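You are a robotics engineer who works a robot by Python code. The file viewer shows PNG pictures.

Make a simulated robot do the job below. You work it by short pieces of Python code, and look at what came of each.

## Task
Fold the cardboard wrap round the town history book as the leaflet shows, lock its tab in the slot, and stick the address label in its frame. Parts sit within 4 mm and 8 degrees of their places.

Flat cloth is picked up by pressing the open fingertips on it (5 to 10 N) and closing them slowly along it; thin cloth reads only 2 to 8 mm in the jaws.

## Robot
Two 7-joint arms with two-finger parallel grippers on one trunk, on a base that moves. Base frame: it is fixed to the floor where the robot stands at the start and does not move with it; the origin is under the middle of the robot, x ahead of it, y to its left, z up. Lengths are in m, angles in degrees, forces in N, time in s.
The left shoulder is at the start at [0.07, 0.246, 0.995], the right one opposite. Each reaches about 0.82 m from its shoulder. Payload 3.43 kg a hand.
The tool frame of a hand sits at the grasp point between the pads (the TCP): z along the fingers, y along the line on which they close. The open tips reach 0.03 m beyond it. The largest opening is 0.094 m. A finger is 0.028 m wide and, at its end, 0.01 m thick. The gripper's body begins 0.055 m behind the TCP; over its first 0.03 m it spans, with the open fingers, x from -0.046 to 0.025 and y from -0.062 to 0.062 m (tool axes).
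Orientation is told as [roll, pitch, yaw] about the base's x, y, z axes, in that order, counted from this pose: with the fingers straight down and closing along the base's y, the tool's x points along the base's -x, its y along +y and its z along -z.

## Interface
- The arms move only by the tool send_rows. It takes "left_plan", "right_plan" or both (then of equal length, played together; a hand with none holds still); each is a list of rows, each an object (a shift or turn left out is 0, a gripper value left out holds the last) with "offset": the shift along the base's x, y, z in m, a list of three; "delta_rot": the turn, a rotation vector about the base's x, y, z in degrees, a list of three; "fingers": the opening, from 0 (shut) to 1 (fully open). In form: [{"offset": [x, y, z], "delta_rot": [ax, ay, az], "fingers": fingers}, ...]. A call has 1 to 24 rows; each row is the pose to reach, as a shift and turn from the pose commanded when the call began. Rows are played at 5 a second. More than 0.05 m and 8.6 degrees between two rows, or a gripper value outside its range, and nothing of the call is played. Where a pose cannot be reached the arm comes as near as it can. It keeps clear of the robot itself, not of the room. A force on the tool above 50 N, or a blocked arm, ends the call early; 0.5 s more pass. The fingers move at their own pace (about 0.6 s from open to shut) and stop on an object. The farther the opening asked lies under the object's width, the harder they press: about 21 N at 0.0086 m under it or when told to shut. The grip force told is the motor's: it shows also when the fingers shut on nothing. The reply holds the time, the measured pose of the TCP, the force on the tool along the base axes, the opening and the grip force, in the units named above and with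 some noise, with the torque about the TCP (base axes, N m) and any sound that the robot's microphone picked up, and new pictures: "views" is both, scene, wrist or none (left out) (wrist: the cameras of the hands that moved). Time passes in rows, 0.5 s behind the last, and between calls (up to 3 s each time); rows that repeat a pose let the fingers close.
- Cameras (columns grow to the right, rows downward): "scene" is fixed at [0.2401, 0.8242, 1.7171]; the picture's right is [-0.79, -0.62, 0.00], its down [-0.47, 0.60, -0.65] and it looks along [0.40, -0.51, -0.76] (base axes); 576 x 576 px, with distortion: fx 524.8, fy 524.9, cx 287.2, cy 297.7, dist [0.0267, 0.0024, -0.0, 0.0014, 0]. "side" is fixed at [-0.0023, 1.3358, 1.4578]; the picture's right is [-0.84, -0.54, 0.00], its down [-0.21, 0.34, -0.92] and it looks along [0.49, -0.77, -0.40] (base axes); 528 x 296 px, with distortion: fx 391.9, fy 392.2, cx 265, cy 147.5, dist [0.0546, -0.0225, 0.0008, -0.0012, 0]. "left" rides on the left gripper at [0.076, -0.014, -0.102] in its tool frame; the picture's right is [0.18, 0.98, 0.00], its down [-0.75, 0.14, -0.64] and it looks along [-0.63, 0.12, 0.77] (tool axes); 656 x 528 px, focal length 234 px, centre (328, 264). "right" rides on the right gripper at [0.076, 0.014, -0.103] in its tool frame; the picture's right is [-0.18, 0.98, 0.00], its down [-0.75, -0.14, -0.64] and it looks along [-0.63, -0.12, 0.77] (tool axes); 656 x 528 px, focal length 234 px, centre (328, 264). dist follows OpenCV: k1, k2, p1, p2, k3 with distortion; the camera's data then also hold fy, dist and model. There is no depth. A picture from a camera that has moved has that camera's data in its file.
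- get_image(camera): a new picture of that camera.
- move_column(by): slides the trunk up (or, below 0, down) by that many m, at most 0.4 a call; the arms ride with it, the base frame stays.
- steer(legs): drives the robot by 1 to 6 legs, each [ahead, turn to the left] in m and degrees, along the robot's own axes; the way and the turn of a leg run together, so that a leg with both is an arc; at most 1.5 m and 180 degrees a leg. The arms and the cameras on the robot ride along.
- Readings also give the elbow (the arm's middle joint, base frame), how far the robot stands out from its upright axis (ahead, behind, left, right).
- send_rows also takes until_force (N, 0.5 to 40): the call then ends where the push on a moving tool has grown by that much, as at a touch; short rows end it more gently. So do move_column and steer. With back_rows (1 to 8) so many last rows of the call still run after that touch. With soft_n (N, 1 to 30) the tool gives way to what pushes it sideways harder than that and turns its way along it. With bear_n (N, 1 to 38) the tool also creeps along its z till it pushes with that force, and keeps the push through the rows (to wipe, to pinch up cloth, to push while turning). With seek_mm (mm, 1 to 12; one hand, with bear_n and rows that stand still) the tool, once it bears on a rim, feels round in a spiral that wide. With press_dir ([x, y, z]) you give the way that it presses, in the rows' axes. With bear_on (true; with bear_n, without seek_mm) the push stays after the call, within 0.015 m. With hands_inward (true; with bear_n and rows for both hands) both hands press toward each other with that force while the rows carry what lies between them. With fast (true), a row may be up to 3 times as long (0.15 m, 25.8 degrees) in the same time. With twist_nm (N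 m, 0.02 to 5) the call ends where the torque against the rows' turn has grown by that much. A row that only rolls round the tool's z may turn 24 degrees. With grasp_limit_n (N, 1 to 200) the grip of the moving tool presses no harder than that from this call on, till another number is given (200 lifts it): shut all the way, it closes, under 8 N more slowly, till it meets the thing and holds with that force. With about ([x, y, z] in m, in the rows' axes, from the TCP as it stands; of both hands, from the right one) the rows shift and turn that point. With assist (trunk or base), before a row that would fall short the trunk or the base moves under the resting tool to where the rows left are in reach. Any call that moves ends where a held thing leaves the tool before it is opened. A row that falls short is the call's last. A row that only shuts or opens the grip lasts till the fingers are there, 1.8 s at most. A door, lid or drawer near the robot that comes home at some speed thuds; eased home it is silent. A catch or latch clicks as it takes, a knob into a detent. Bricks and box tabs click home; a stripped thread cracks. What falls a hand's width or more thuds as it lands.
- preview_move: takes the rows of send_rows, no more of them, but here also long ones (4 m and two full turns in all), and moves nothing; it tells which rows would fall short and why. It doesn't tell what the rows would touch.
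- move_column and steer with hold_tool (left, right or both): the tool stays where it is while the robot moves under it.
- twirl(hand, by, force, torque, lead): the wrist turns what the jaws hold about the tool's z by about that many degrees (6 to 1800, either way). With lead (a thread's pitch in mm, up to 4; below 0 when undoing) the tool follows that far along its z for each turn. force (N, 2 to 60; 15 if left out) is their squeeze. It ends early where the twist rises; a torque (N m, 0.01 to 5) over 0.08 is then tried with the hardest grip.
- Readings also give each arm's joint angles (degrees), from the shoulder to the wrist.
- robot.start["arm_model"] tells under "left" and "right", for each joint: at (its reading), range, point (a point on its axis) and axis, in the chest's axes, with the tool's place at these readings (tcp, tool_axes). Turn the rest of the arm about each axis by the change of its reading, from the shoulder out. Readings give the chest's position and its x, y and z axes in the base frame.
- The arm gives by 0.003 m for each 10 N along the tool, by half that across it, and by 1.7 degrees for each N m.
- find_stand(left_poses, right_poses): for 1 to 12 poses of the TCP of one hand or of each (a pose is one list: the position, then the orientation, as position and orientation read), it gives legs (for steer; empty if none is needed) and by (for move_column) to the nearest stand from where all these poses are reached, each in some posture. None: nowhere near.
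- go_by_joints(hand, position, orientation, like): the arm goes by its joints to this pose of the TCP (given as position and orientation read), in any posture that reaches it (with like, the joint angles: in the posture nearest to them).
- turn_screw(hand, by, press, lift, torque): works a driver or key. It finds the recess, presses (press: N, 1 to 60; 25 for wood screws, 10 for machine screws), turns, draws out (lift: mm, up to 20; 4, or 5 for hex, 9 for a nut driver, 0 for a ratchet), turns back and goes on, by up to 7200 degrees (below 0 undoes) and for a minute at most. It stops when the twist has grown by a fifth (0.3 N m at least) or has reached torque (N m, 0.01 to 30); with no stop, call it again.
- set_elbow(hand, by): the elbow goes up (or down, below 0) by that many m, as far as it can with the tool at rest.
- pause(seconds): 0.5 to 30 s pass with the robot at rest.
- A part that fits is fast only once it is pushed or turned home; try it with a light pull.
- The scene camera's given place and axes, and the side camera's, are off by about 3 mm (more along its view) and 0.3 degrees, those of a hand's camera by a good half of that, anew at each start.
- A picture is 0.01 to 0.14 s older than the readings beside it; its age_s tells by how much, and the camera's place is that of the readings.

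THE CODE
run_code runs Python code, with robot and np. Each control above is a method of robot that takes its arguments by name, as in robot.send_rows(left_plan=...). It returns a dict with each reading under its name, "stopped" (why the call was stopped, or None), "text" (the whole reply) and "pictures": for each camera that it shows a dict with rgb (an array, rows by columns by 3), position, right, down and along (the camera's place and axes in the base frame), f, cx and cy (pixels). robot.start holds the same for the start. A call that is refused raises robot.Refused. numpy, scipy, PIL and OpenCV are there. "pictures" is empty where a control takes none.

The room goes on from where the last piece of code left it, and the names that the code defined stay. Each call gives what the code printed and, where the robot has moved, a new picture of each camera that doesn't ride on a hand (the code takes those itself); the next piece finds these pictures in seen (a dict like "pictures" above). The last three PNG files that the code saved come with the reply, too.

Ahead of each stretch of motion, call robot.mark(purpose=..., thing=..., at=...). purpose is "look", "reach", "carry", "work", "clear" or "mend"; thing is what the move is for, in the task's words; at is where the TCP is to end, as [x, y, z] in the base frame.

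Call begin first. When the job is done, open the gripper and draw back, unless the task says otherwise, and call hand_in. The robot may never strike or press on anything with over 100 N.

Request:
begin()

```text
The code runs in /workdir/runs/start0.
t: 0.0
left_position: [0.5375, 0.1759, 1.0654]
left_orientation: [0.0, -0.1, 0.0]
left_ft_force: [-0.2, 0.1, 0.5]
left_moment: [-0.02, -0.01, 0.03]
left_finger_gap: 0.094
left_gripper_force: 0.1
left_joint angles: [149.1, 17.8, 38.1, 72.1, 4.5, -111.2, 63.9]
left_elbow: [0.2355, 0.3163, 1.2231]
right_position: [0.3771, -0.1944, 1.0723]
right_orientation: [0.1, -0.1, 0.2]
right_ft_force: [-0.6, 0.4, 0.4]
right_moment: [0.01, -0.01, -0.01]
right_finger_gap: 0.0939
right_gripper_force: 0.0
right_joint angles: [169.6, 41.0, 44.3, 109.6, 1.5, -113.9, 83.3]
right_elbow: [0.1335, -0.4199, 1.2207]
trunk travel left (down, up): [-0.575, 0.265]
robot x, y, heading: [-0.0026, 0.001, -0.0]
stands out: [0.596, 0.272, 0.395, 0.5]
chest position: [-0.001, 0.0009, 0.9948]
chest axes: [[1.0, 0.0, -0.0001], [0.0, 1.0, 0.0], [0.0001, 0.0, 1.0]]
at 0 s; pictures: scene, side
```

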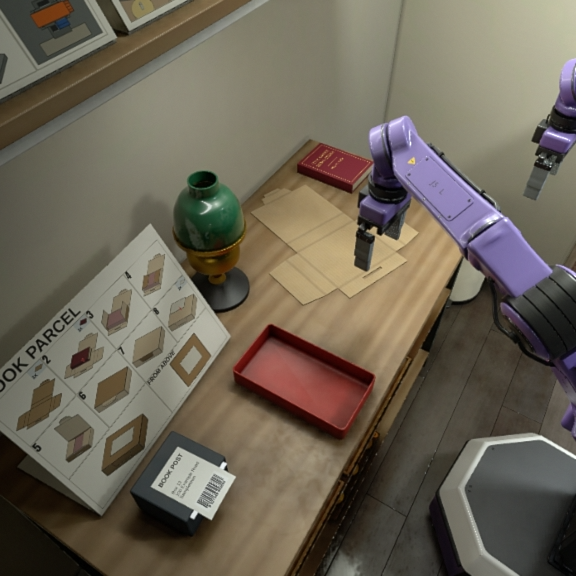

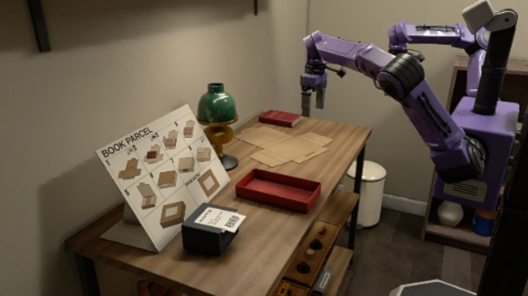

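```python
import os, cv2
from PIL import Image
print(os.getcwd())
print(robot.start.keys())
for k,v in robot.start.items():
    if k not in('pictures','text'): print(k, v)
P={}
for c in ['scene','side','left','right']:
    r=robot.get_image(c)
    print(r.keys())
    p=r['pictures'][c]; P[c]=p
    print(c,{k:v for k,v in p.items() if k!='rgb'})
    Image.fromarray(p['rgb']).save(f'{c}0.png')
im=Image.fromarray(P['scene']['rgb']).crop((0,210,240,530)).resize((960,1280),Image.LANCZOS); im.save('leaf.png')
```

```text
/workdir/runs/start0
dict_keys(['stopped', 'text', 't', 'left_position', 'left_orientation', 'left_ft_force', 'left_moment', 'left_finger_gap', 'left_gripper_force', 'left_joint angles', 'left_elbow', 'right_position', 'right_orientation', 'right_ft_force', 'right_moment', 'right_finger_gap', 'right_gripper_force', 'right_joint angles', 'right_elbow', 'trunk travel left (down, up)', 'robot x, y, heading', 'stands out', 'chest position', 'chest axes', 'pictures', 'arm_model'])
stopped None
t 0.0
left_position [0.5375, 0.1759, 1.0654]
left_orientation [0.0, -0.1, 0.0]
left_ft_force [-0.2, 0.1, 0.5]
left_moment [-0.02, -0.01, 0.03]
left_finger_gap 0.094
left_gripper_force 0.1
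left_joint angles [149.1, 17.8, 38.1, 72.1, 4.5, -111.2, 63.9]
left_elbow [0.2355, 0.3163, 1.2231]
right_position [0.3771, -0.1944, 1.0723]
right_orientation [0.1, -0.1, 0.2]
right_ft_force [-0.6, 0.4, 0.4]
right_moment [0.01, -0.01, -0.01]
right_finger_gap 0.0939
right_gripper_force 0.0
right_joint angles [169.6, 41.0, 44.3, 109.6, 1.5, -113.9, 83.3]
right_elbow [0.1335, -0.4199, 1.2207]
trunk travel left (down, up) [-0.575, 0.265]
robot x, y, heading [-0.0026, 0.001, -0.0]
stands out [0.596, 0.272, 0.395, 0.5]
chest position [-0.001, 0.0009, 0.9948]
chest axes [[1.0, 0.0, -0.0001], [0.0, 1.0, 0.0], [0.0001, 0.0, 1.0]]
arm_model {'left': {'at': [149.08, 17.82, 38.15, 72.09, 4.52, -111.16, 63.89], 'range': [[-66.0, 170.0], [-23.0, 147.0], [-147.0, 147.0], [2.0, 144.0], [-164.0, 164.0], [-164.0, 164.0], [-172.0, 172.0]], 'point': [[0.0699, 0.1771, 0.0001], [0.0699, 0.2463, 0.0001], [0.1124, 0.2729, 0.071], [0.2344, 0.3175, 0.2294], [0.3359, 0.2817, 0.2569], [0.5371, 0.1758, 0.2617], [0.5371, 0.1758, 0.2067]], 'axis': [[0.0, -1.0, 0.0], [-0.8579, 0.0, 0.5138], [-0.4891, -0.3061, -0.8168], [0.4063, 0.7487, -0.5239], [-0.8848, 0.4654, -0.021], [-0.7777, -0.3812, 0.4998], [-0.0005, 0.0002, 1.0]], 'slides': [False, False, False, False, False, False, False], 'tcp': [0.5372, 0.1758, 0.0717], 'tool_axes': [[-1.0, -0.0004, -0.0005], [-0.0004, 1.0, -0.0002], [0.0005, -0.0002, -1.0]]}, 'right': {'at': [169.6, 41.04, 44.34, 109.58, 1.46, -113.89, 83.31], 'range': [[-66.0, 170.0], [-23.0, 147.0], [-147.0, 147.0], [2.0, 144.0], [-164.0, 164.0], [-164.0, 164.0], [-172.0, 172.0]], 'point': [[0.0699, -0.177, 0.0001], [0.0699, -0.2462, 0.0001], [0.0817, -0.3033, 0.0645], [0.1326, -0.4207, 0.2244], [0.2186, -0.3571, 0.2543], [0.3767, -0.1941, 0.2668], [0.3768, -0.194, 0.2118]], 'axis': [[0.0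, -1.0, 0.0], [0.9836, 0.0, -0.1804], [0.1361, -0.6566, 0.7419], [-0.6028, 0.5394, 0.588], [0.6951, 0.7167, 0.0551], [0.8609, -0.0987, -0.4992], [0.0013, 0.001, -1.0]], 'slides': [False, False, False, False, False, False, False], 'tcp': [0.377, -0.1939, 0.0768], 'tool_axes': [[-1.0, -0.0019, -0.0013], [-0.0019, 1.0, 0.001], [0.0013, 0.001, -1.0]]}}
Traceback (most recent call last):
  File "code1", line 10, in <module>
    r=robot.get_image(c)
TypeError: Robot.__getattr__.<locals>.call() takes 0 positional arguments but 1 was given
at 0 s; pictures: none, as the robot has not moved
```

```python
P={}
for c in ['scene','side','left','right']:
    r=robot.get_image(camera=c)
    p=r['pictures'][c]; P[c]=p
    print(c,{k:v for k,v in p.items() if k!='rgb'})
    Image.fromarray(p['rgb']).save(f'{c}0.png')
im=Image.fromarray(P['scene']['rgb']).crop((0,210,240,530)).resize((960,1280),Image.LANCZOS); im.save('leaf.png')
```

```text
scene {'position': array([0.2401, 0.8242, 1.7171]), 'right': array([-0.7855, -0.6189,  0.    ]), 'down': array([-0.4704,  0.5971, -0.6497]), 'along': array([ 0.4021, -0.5104, -0.7602]), 'f': 524.8, 'cx': 287.2, 'cy': 297.7, 'fy': 524.9, 'dist': array([ 0.0267,  0.0024, -0.    ,  0.0014,  0.    ]), 'model': 'radial', 'age_s': 0.045}
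side {'position': array([-0.0023,  1.3358,  1.4578]), 'right': array([-0.8441, -0.5361,  0.    ]), 'down': array([-0.2129,  0.3352, -0.9178]), 'along': array([ 0.492 , -0.7747, -0.3971]), 'f': 391.9, 'cx': 265.0, 'cy': 147.5, 'fy': 392.2, 'dist': array([ 0.0546, -0.0225,  0.0008, -0.0012,  0.    ]), 'model': 'radial', 'age_s': 0.031}
left {'position': array([0.4607, 0.1626, 1.1696]), 'right': array([-1.847e-01,  9.828e-01,  2.000e-04]), 'down': array([0.7523, 0.1412, 0.6436]), 'along': array([ 0.6325,  0.119 , -0.7653]), 'f': 234.5, 'cx': 328.0, 'cy': 264.0, 'age_s': 0.026}
right {'position': array([ 0.3015, -0.1794,  1.173 ]), 'right': array([0.1813, 0.9834, 0.0017]), 'down': array([ 0.753 , -0.1399,  0.6429]), 'along': array([ 0.6325, -0.1154, -0.7659]), 'f': 234.5, 'cx': 328.0, 'cy': 264.0, 'age_s': 0.045}
at 0 s; pictures: left0.png, right0.png, leaf.png
```

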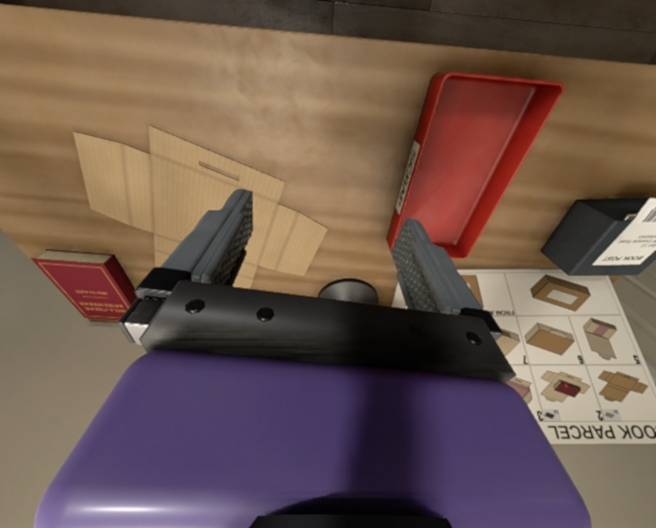

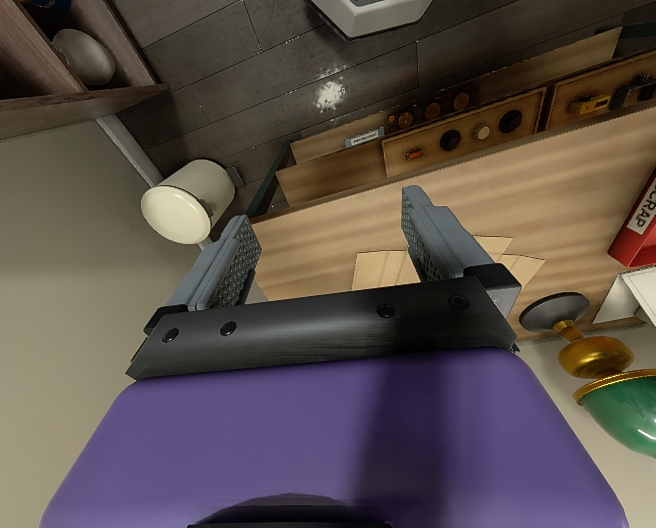

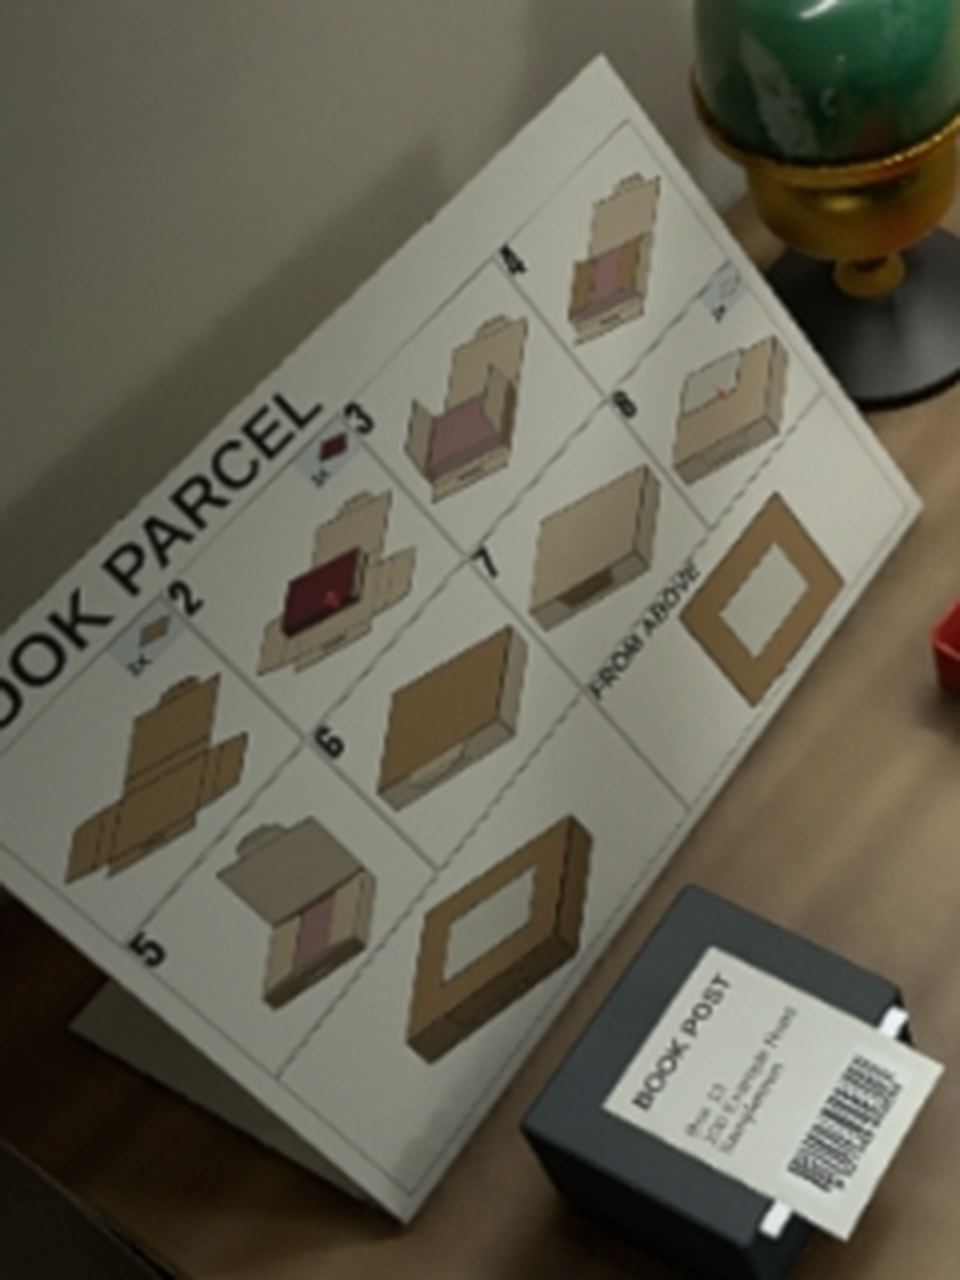

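```python
def avg(c,n=8):
    ps=[robot.get_image(camera=c)['pictures'][c] for i in range(n)]
    p=dict(ps[-1]); p['rgb']=np.mean([q['rgb'].astype(float) for q in ps],0).round().astype(np.uint8)
    for k in ['position','right','down','along']: p[k]=np.mean([q[k] for q in ps],0)
    return p
def Kd(p):
    K=np.array([[p['f'],0,p['cx']],[0,p.get('fy',p['f']),p['cy']],[0,0,1.]])
    return K,np.array(p.get('dist',np.zeros(5)),float)
def ray(p,u,v):
    K,d=Kd(p)
    x,y=cv2.undistortPoints(np.array([[[u,v]]],float),K,d)[0,0]
    r=x*np.array(p['right'])+y*np.array(p['down'])+np.array(p['along'])
    return np.array(p['position']),r/np.linalg.norm(r)
def onz(p,u,v,z):
    o,r=ray(p,u,v); return o+r*(z-o[2])/r[2]
def proj(p,X):
    X=np.atleast_2d(np.array(X,float)); K,d=Kd(p)
    R=np.array([p['right'],p['down'],p['along']])
    c=(X-p['position'])@R.T
    x=c[:,0]/c[:,2]; y=c[:,1]/c[:,2]; r2=x*x+y*y
    k=1+d[0]*r2+d[1]*r2*r2+d[4]*r2**3
    xd=x*k+2*d[2]*x*y+d[3]*(r2+2*x*x); yd=y*k+d[2]*(r2+2*y*y)+2*d[3]*x*y
    return np.stack([K[0,0]*xd+K[0,2],K[1,1]*yd+K[1,2]],1)
def tri(obs):
    A=np.zeros((3,3));b=np.zeros(3);rs=[]
    for p,u,v in obs:
        o,r=ray(p,u,v);M=np.eye(3)-np.outer(r,r);A+=M;b+=M@o;rs.append((M,o))
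    X=np.linalg.solve(A,b)
    return X,[round(float(np.linalg.norm(M@(X-o))),4) for M,o in rs]
def crop(p,box,s,name,grid=0,gain=1.0):
    rgb=p['rgb'] if isinstance(p,dict) else p
    im=Image.fromarray(np.clip(rgb.astype(float)*gain,0,255).astype(np.uint8)).crop(box); im=im.resize((im.width*s,im.height*s),Image.BICUBIC)
    a=np.array(im)
    if grid:
        for u in range((box[0]//grid+1)*grid,box[2],grid):
            x=int((u-box[0]+.5)*s); cv2.line(a,(x,0),(x,8),(255,255,0),1); cv2.putText(a,str(u),(x-12,20),0,.4,(255,255,0),1)
        for v in range((box[1]//grid+1)*grid,box[3],grid):
            y=int((v-box[1]+.5)*s); cv2.line(a,(0,y),(8,y),(255,255,0),1); cv2.putText(a,str(v),(10,y+4),0,.4,(255,255,0),1)
    Image.fromarray(a).save(name); return a
for c in P: P[c]=avg(c,10)
P0=dict(P)
src=np.float32([[150.5,223.5],[231,336.5],[101.5,516],[-22,411]])
dst=np.float32([[1400,0],[1400,1050],[0,1050],[0,0]])
H=cv2.getPerspectiveTransform(src,dst)
w=cv2.warpPerspective(P['scene']['rgb'],H,(1400,1050),flags=cv2.INTER_LANCZOS4)
Image.fromarray(np.clip(w*1.5,0,255).astype(np.uint8)).save('leaf.png')
crop(P['scene'],(235,125,435,325),6,'a.png',20,1.2)
crop(P['left'],(20,100,350,340),4,'b.png',20)
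```

```text
at 0 s; pictures: leaf.png, a.png, b.png
```

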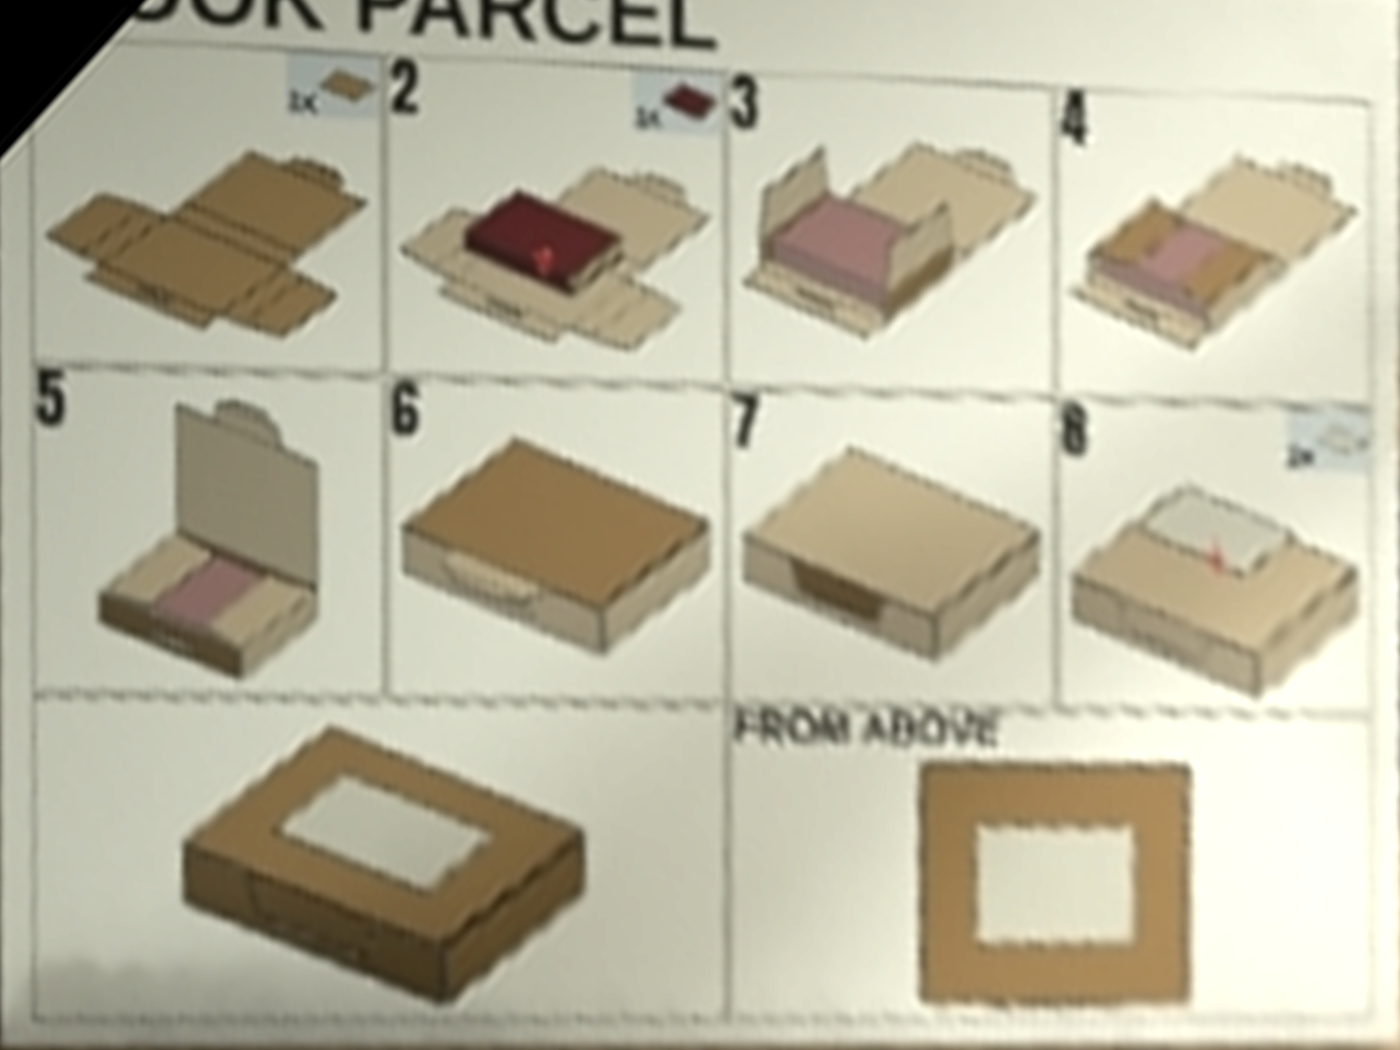

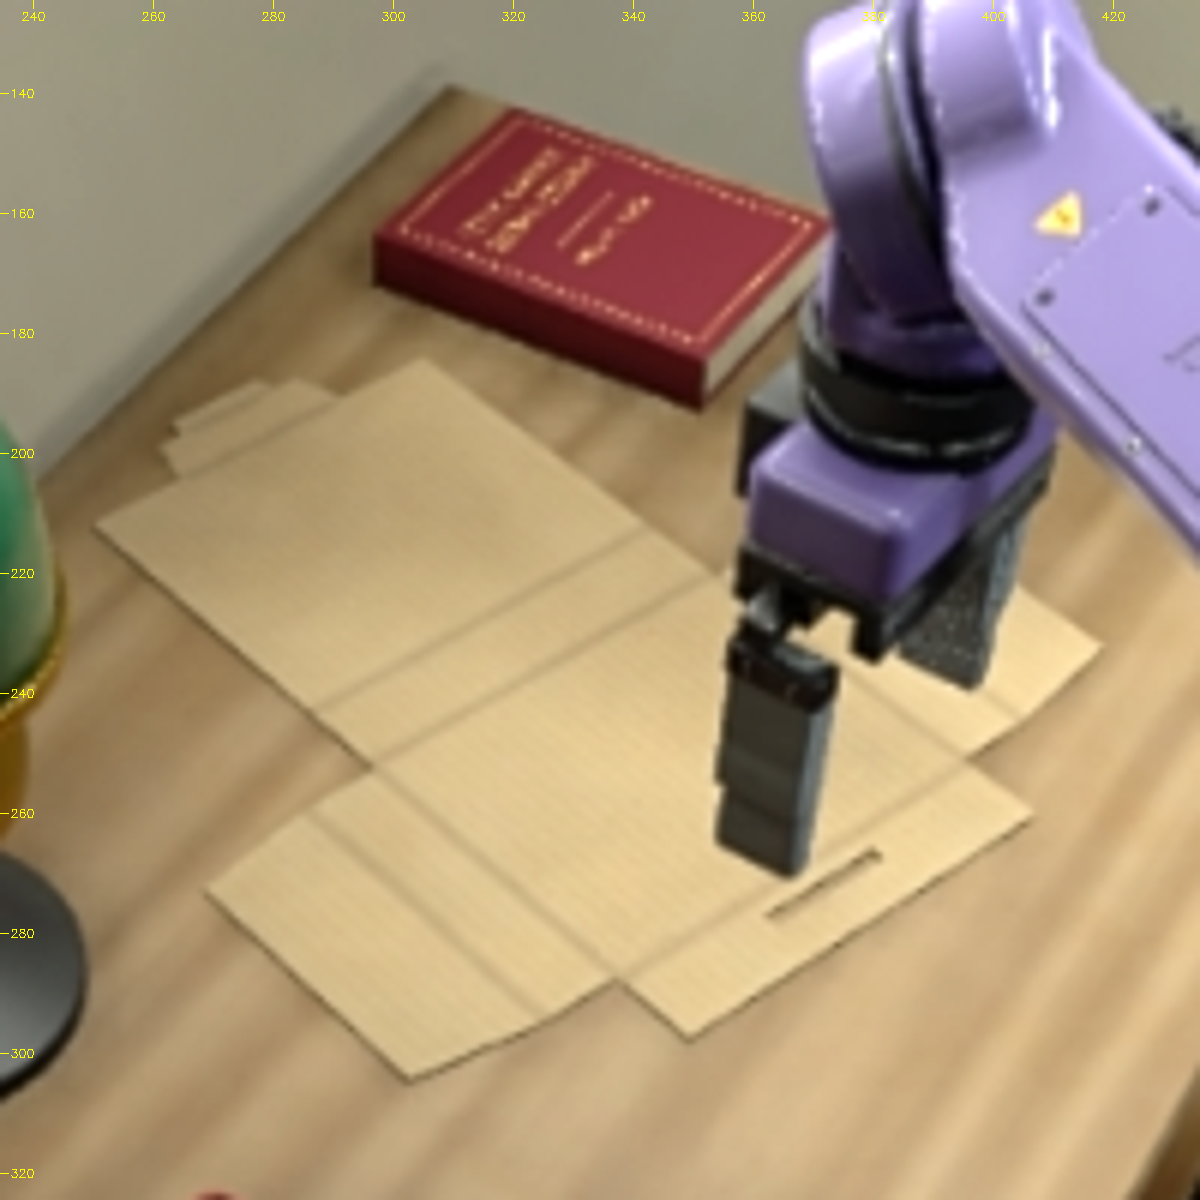

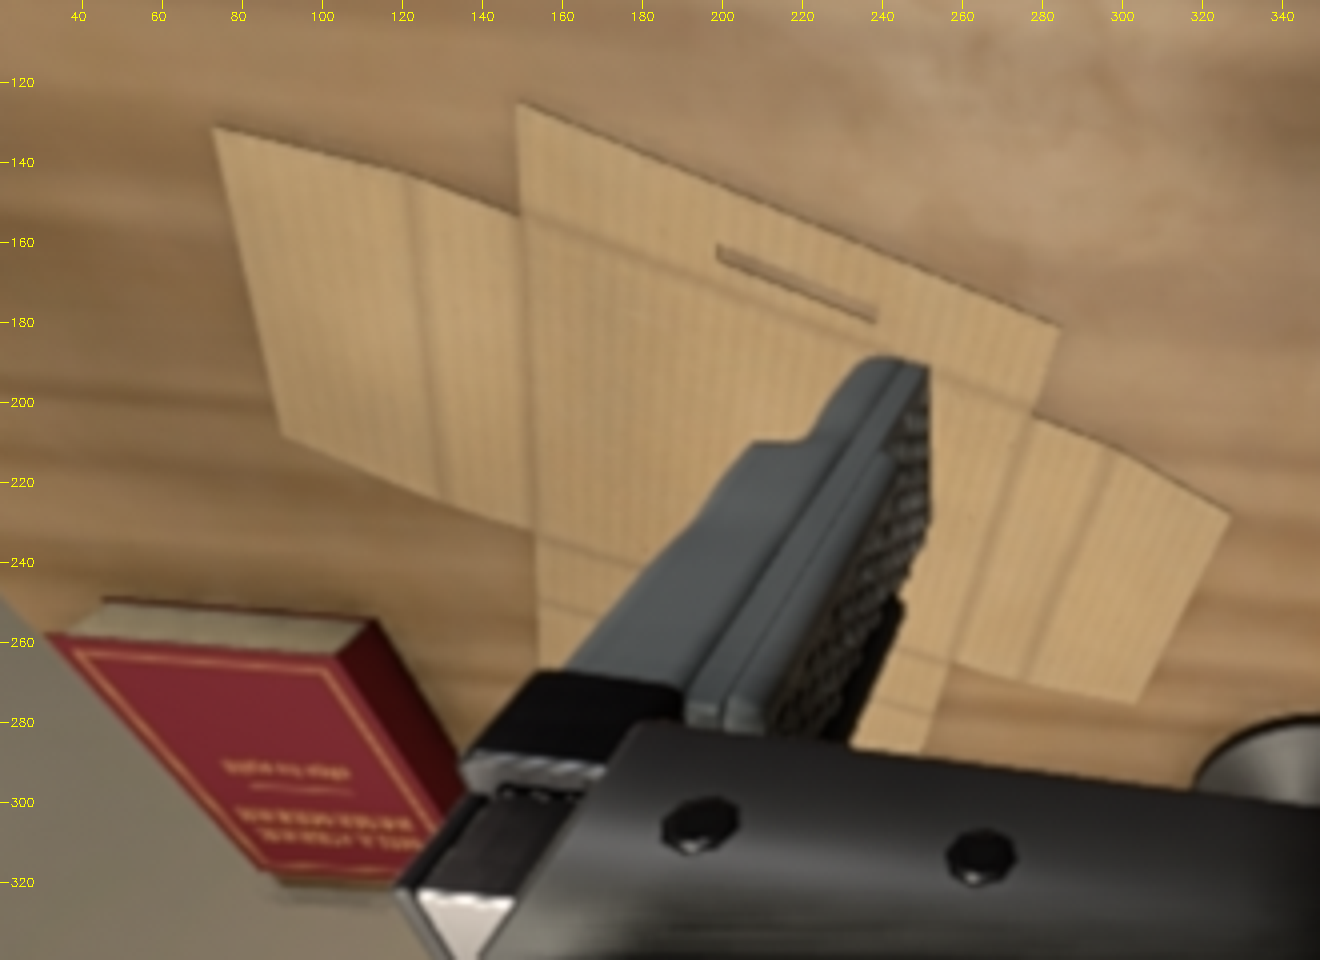

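```python
def cs(x,y): return (P0['scene'],235+x/6-.5,125+y/6-.5)
def cl(x,y): return (P0['left'],20+x/4-.5,100+y/4-.5)
pts={'ffL':((690,1040),(1060,326)),'ffR':((1032,817),(517,103)),'wLf':((411,1080),(1231,514)),'wLb':((205,890),(1137,703)),'wRf':((1103,647),(213,127)),
'bFL':((618,979),(1032,413)),'bFR':((968,757),(521,216)),'bBL':((372,767),(951,661)),'slotL':((768,915),(876,319)),'slotR':((878,852),(718,251)),
'bookT':((703,359),(336,655)),'bookB':((701,410),(377,619)),'bookTfar':((514,109),(258,870))}
for k,(a,b) in pts.items():
    X,e=tri([cs(*a),cl(*b)]); print(k,X.round(4),e)
crop(P['side'],(150,90,380,270),6,'a.png',20,1.3)
crop(P['scene'],(120,420,250,550),8,'b.png',20,1.2)
crop(P['left'],(520,170,656,300),8,'c.png',20)
```

```text
ffL [0.6113 0.1204 0.7997] [0.0013, 0.0013]
ffR [ 0.571  -0.073   0.7919] [0.002, 0.002]
wLf [0.6832 0.2028 0.8002] [0.001, 0.001]
wLb [0.8081 0.1746 0.7995] [0.0007, 0.0007]
wRf [ 0.6    -0.1847  0.7889] [0.0018, 0.0018]
bFL [0.6513 0.1109 0.7985] [0.0013, 0.0013]
bFR [ 0.6058 -0.0761  0.8027] [0.0014, 0.0014]
bBL [0.8001 0.0754 0.7959] [0.001, 0.001]
slotL [0.6218 0.0491 0.8017] [0.002, 0.002]
slotR [ 0.6064 -0.0079  0.8012] [0.0018, 0.0018]
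bookT [ 0.8327 -0.2162  0.8153] [0.0005, 0.0005]
bookB [ 0.828  -0.2116  0.7911] [0.0005, 0.0005]
bookTfar [ 1.0149 -0.3209  0.8223] [0.0028, 0.0028]
at 0 s; pictures: a.png, b.png, c.png
```

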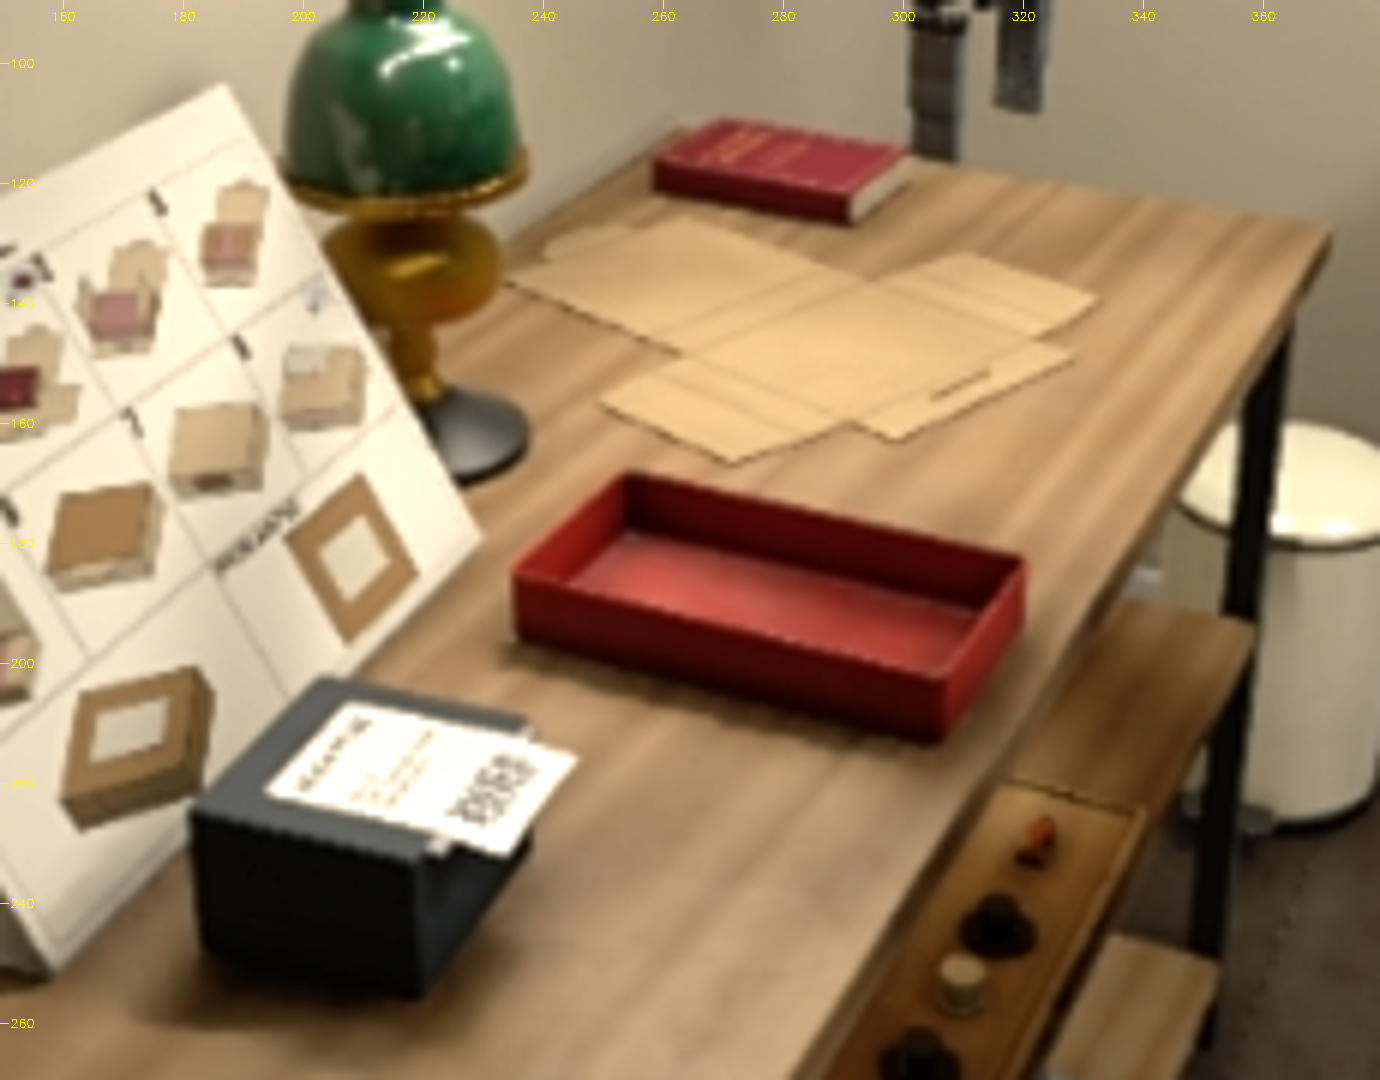

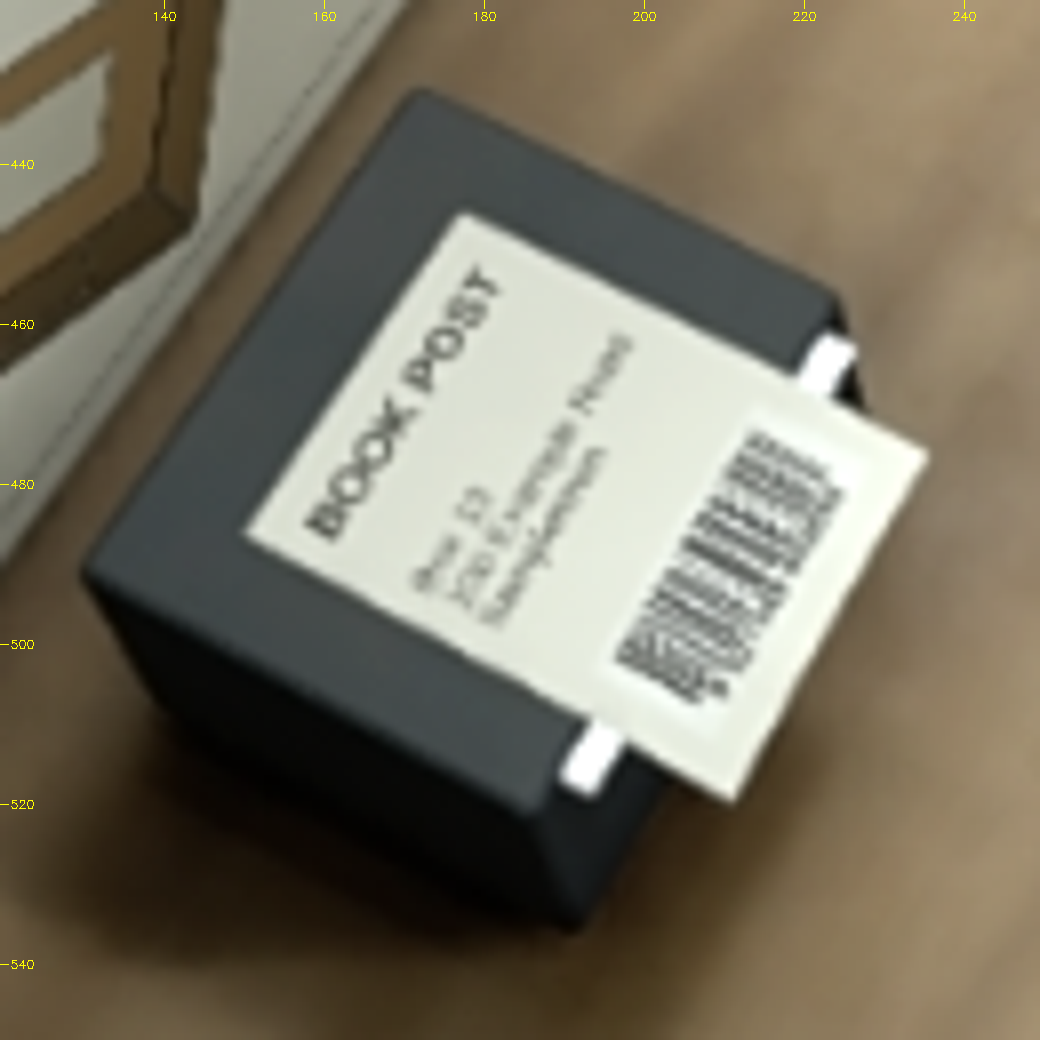

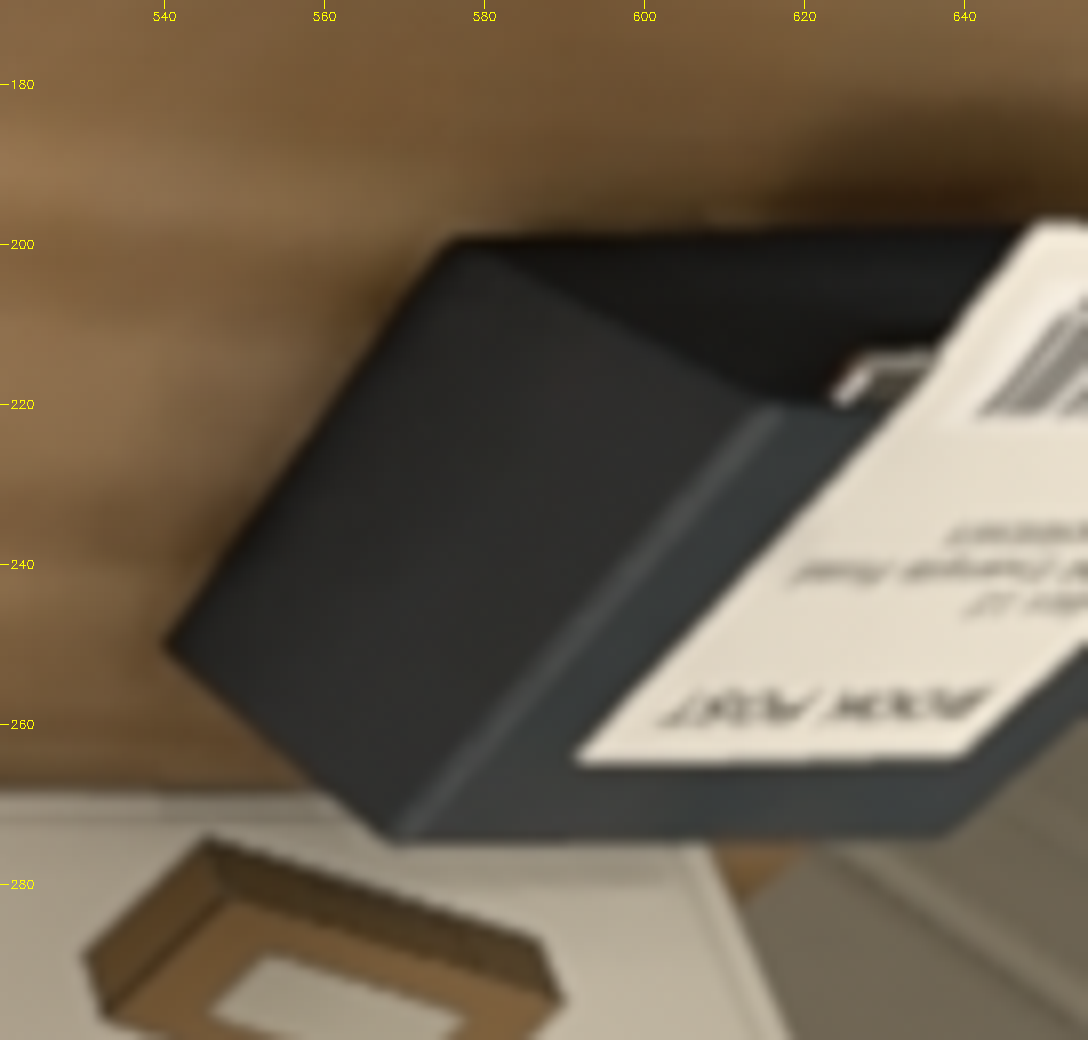

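```python
def ortho(p,z,xr,yr,res,name=None,gain=1.1,grid=0.05):
    xs=np.arange(xr[1],xr[0],-res); ys=np.arange(yr[1],yr[0],-res)
    X,Y=np.meshgrid(xs,ys,indexing='ij')
    pts=np.stack([X.ravel(),Y.ravel(),np.full(X.size,z)],1)
    uv=proj(p,pts).astype(np.float32).reshape(X.shape+(2,))
    bad=((pts-p['position'])@p['along']<0.01).reshape(X.shape)
    uv[bad]=-100
    a=cv2.remap(p['rgb'],uv[...,0],uv[...,1],cv2.INTER_CUBIC)
    a=np.clip(a*gain,0,255).astype(np.uint8)
    if grid:
        for x in np.arange(np.ceil(xr[0]/grid)*grid,xr[1],grid):
            i=int(round((xr[1]-x)/res)); cv2.line(a,(0,i),(10,i),(0,255,255),1); cv2.putText(a,f'{x:.2f}',(12,i+4),0,.4,(0,255,255),1)
            for y in np.arange(np.ceil(yr[0]/grid)*grid,yr[1],grid):
                j=int(round((yr[1]-y)/res)); cv2.circle(a,(j,i),1,(0,0,255),-1)
        for y in np.arange(np.ceil(yr[0]/grid)*grid,yr[1],grid):
            j=int(round((yr[1]-y)/res)); cv2.line(a,(j,0),(j,10),(0,255,255),1); cv2.putText(a,f'{y:.2f}',(j-15,22),0,.4,(0,255,255),1)
    if name: Image.fromarray(a).save(name)
    return a
ortho(P0['scene'],.797,(.35,1.15),(-.5,.9),.001,'a.png')
ortho(P0['left'],.797,(.35,1.15),(-.5,.9),.001,'b.png')
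ortho(P0['side'],.797,(.35,1.15),(-.5,.9),.001,'c.png');
```

```text
at 0 s; pictures: a.png, b.png, c.png
```

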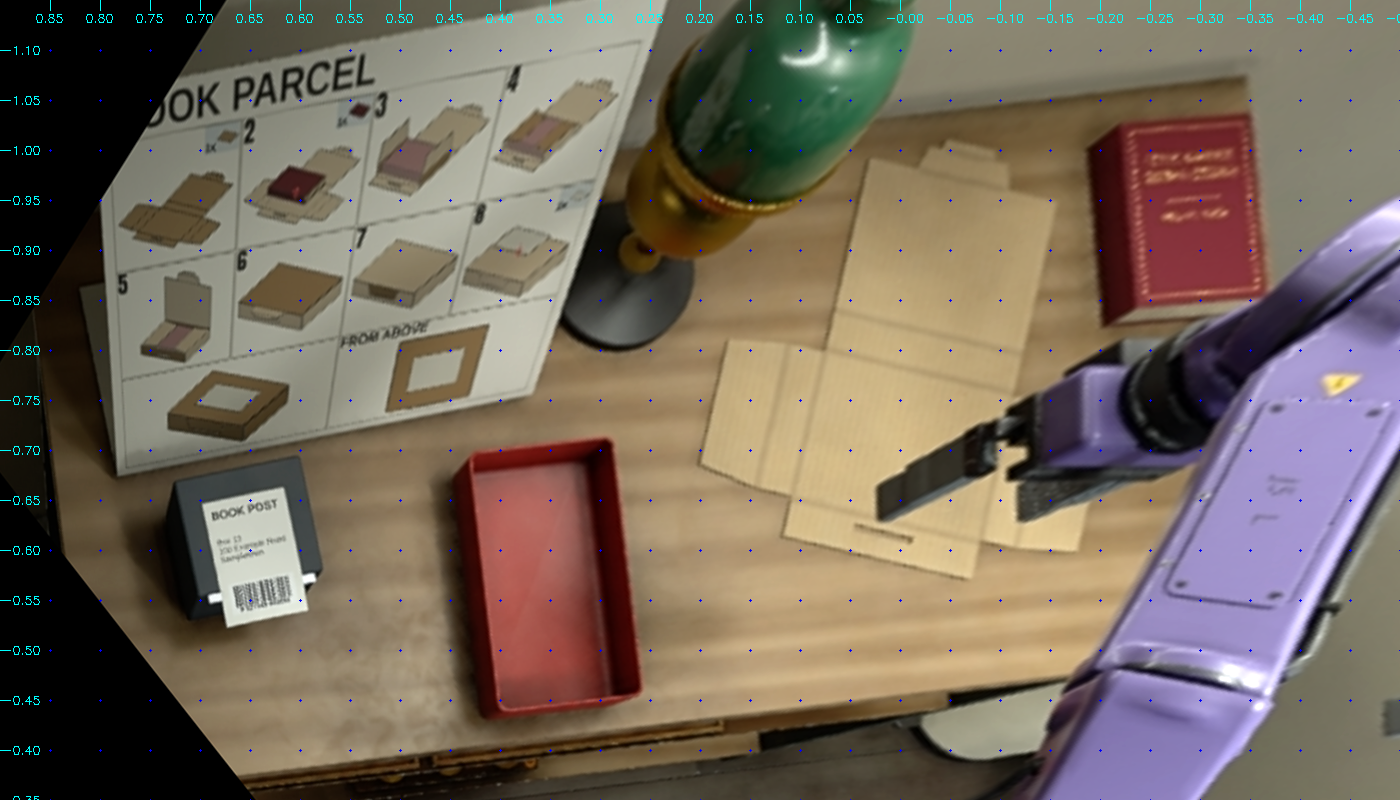

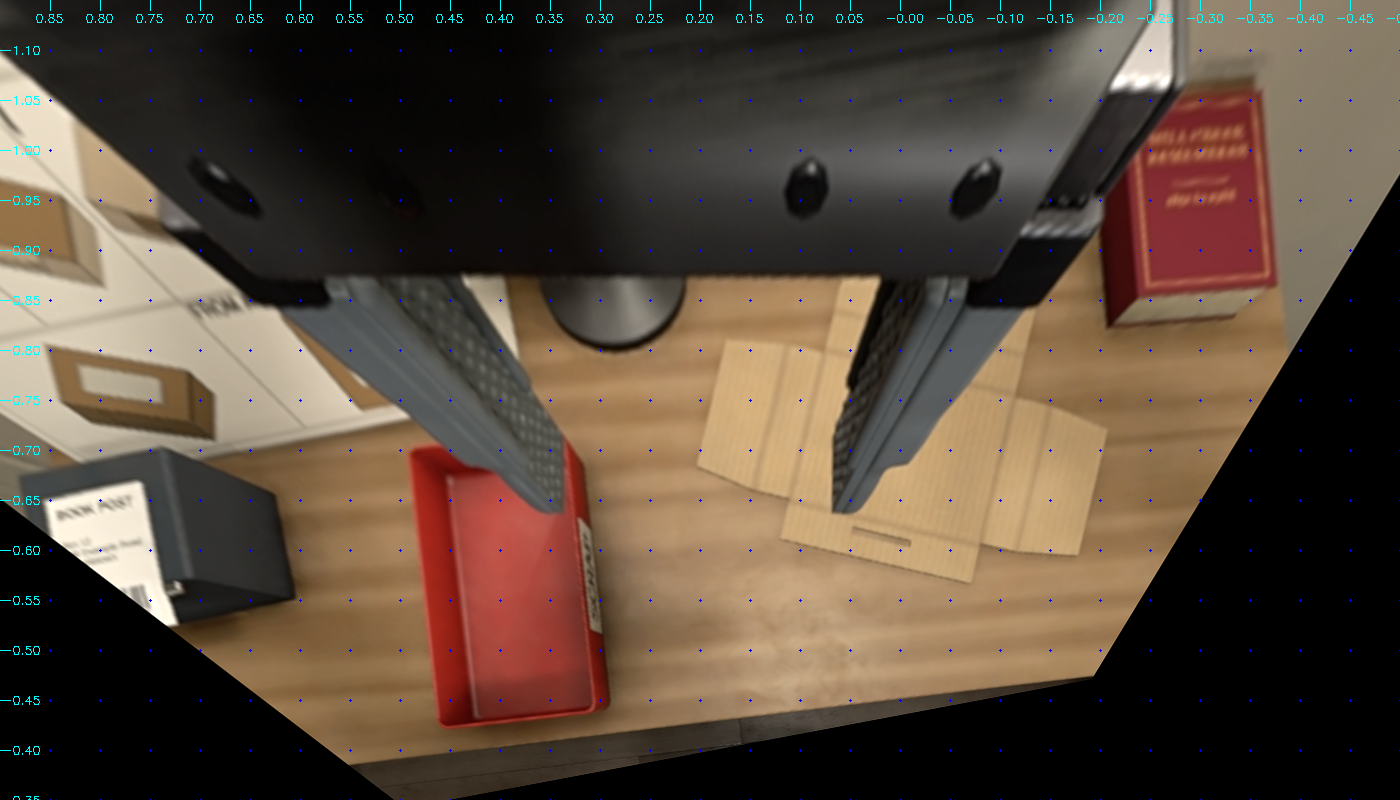

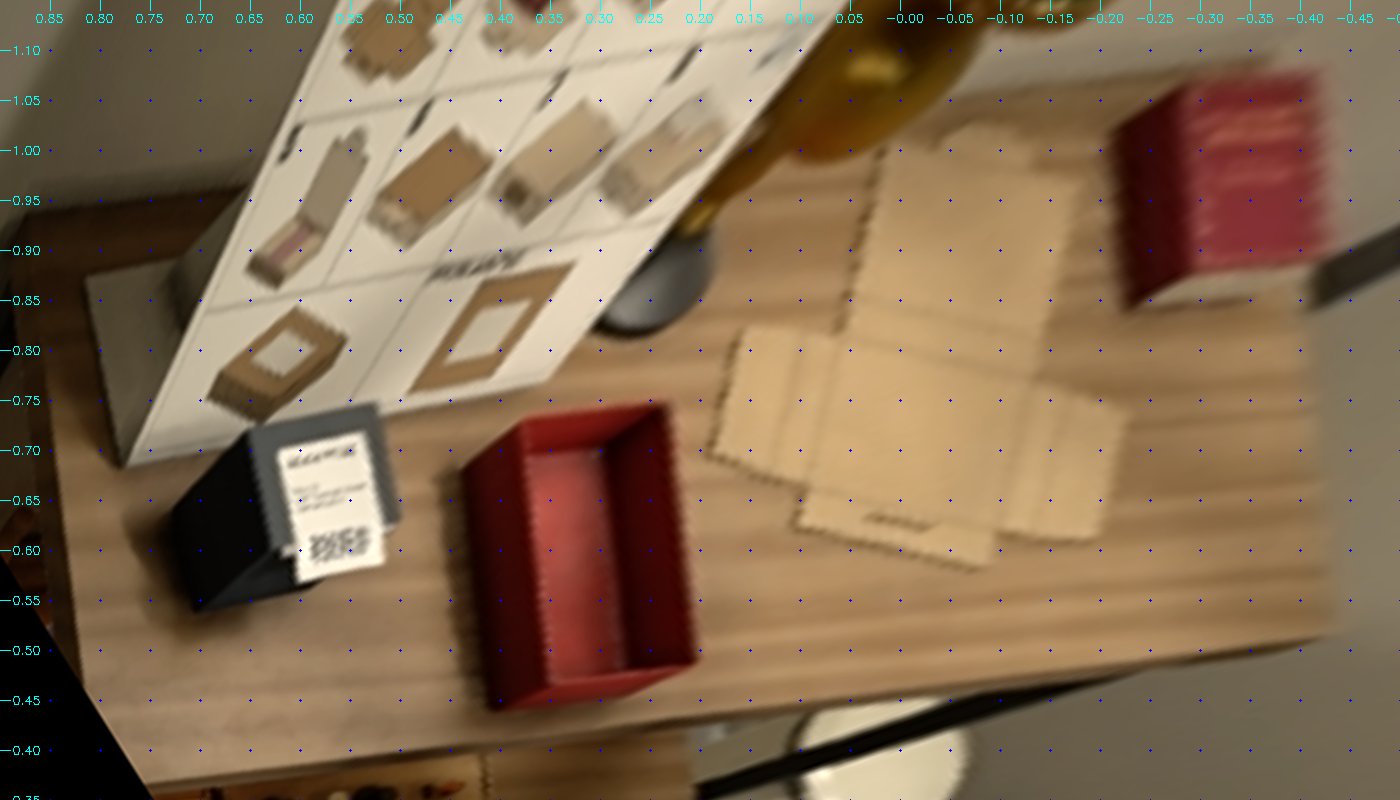

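```python
crop(P0['scene'],(280,260,576,576),4,'a.png',20,2.0)
crop(P0['right'],(120,0,656,260),3,'b.png',20,1.8)
crop(P0['side'],(240,100,528,296),5,'c.png',20,1.8);
```

```text
at 0 s; pictures: a.png, b.png, c.png
```

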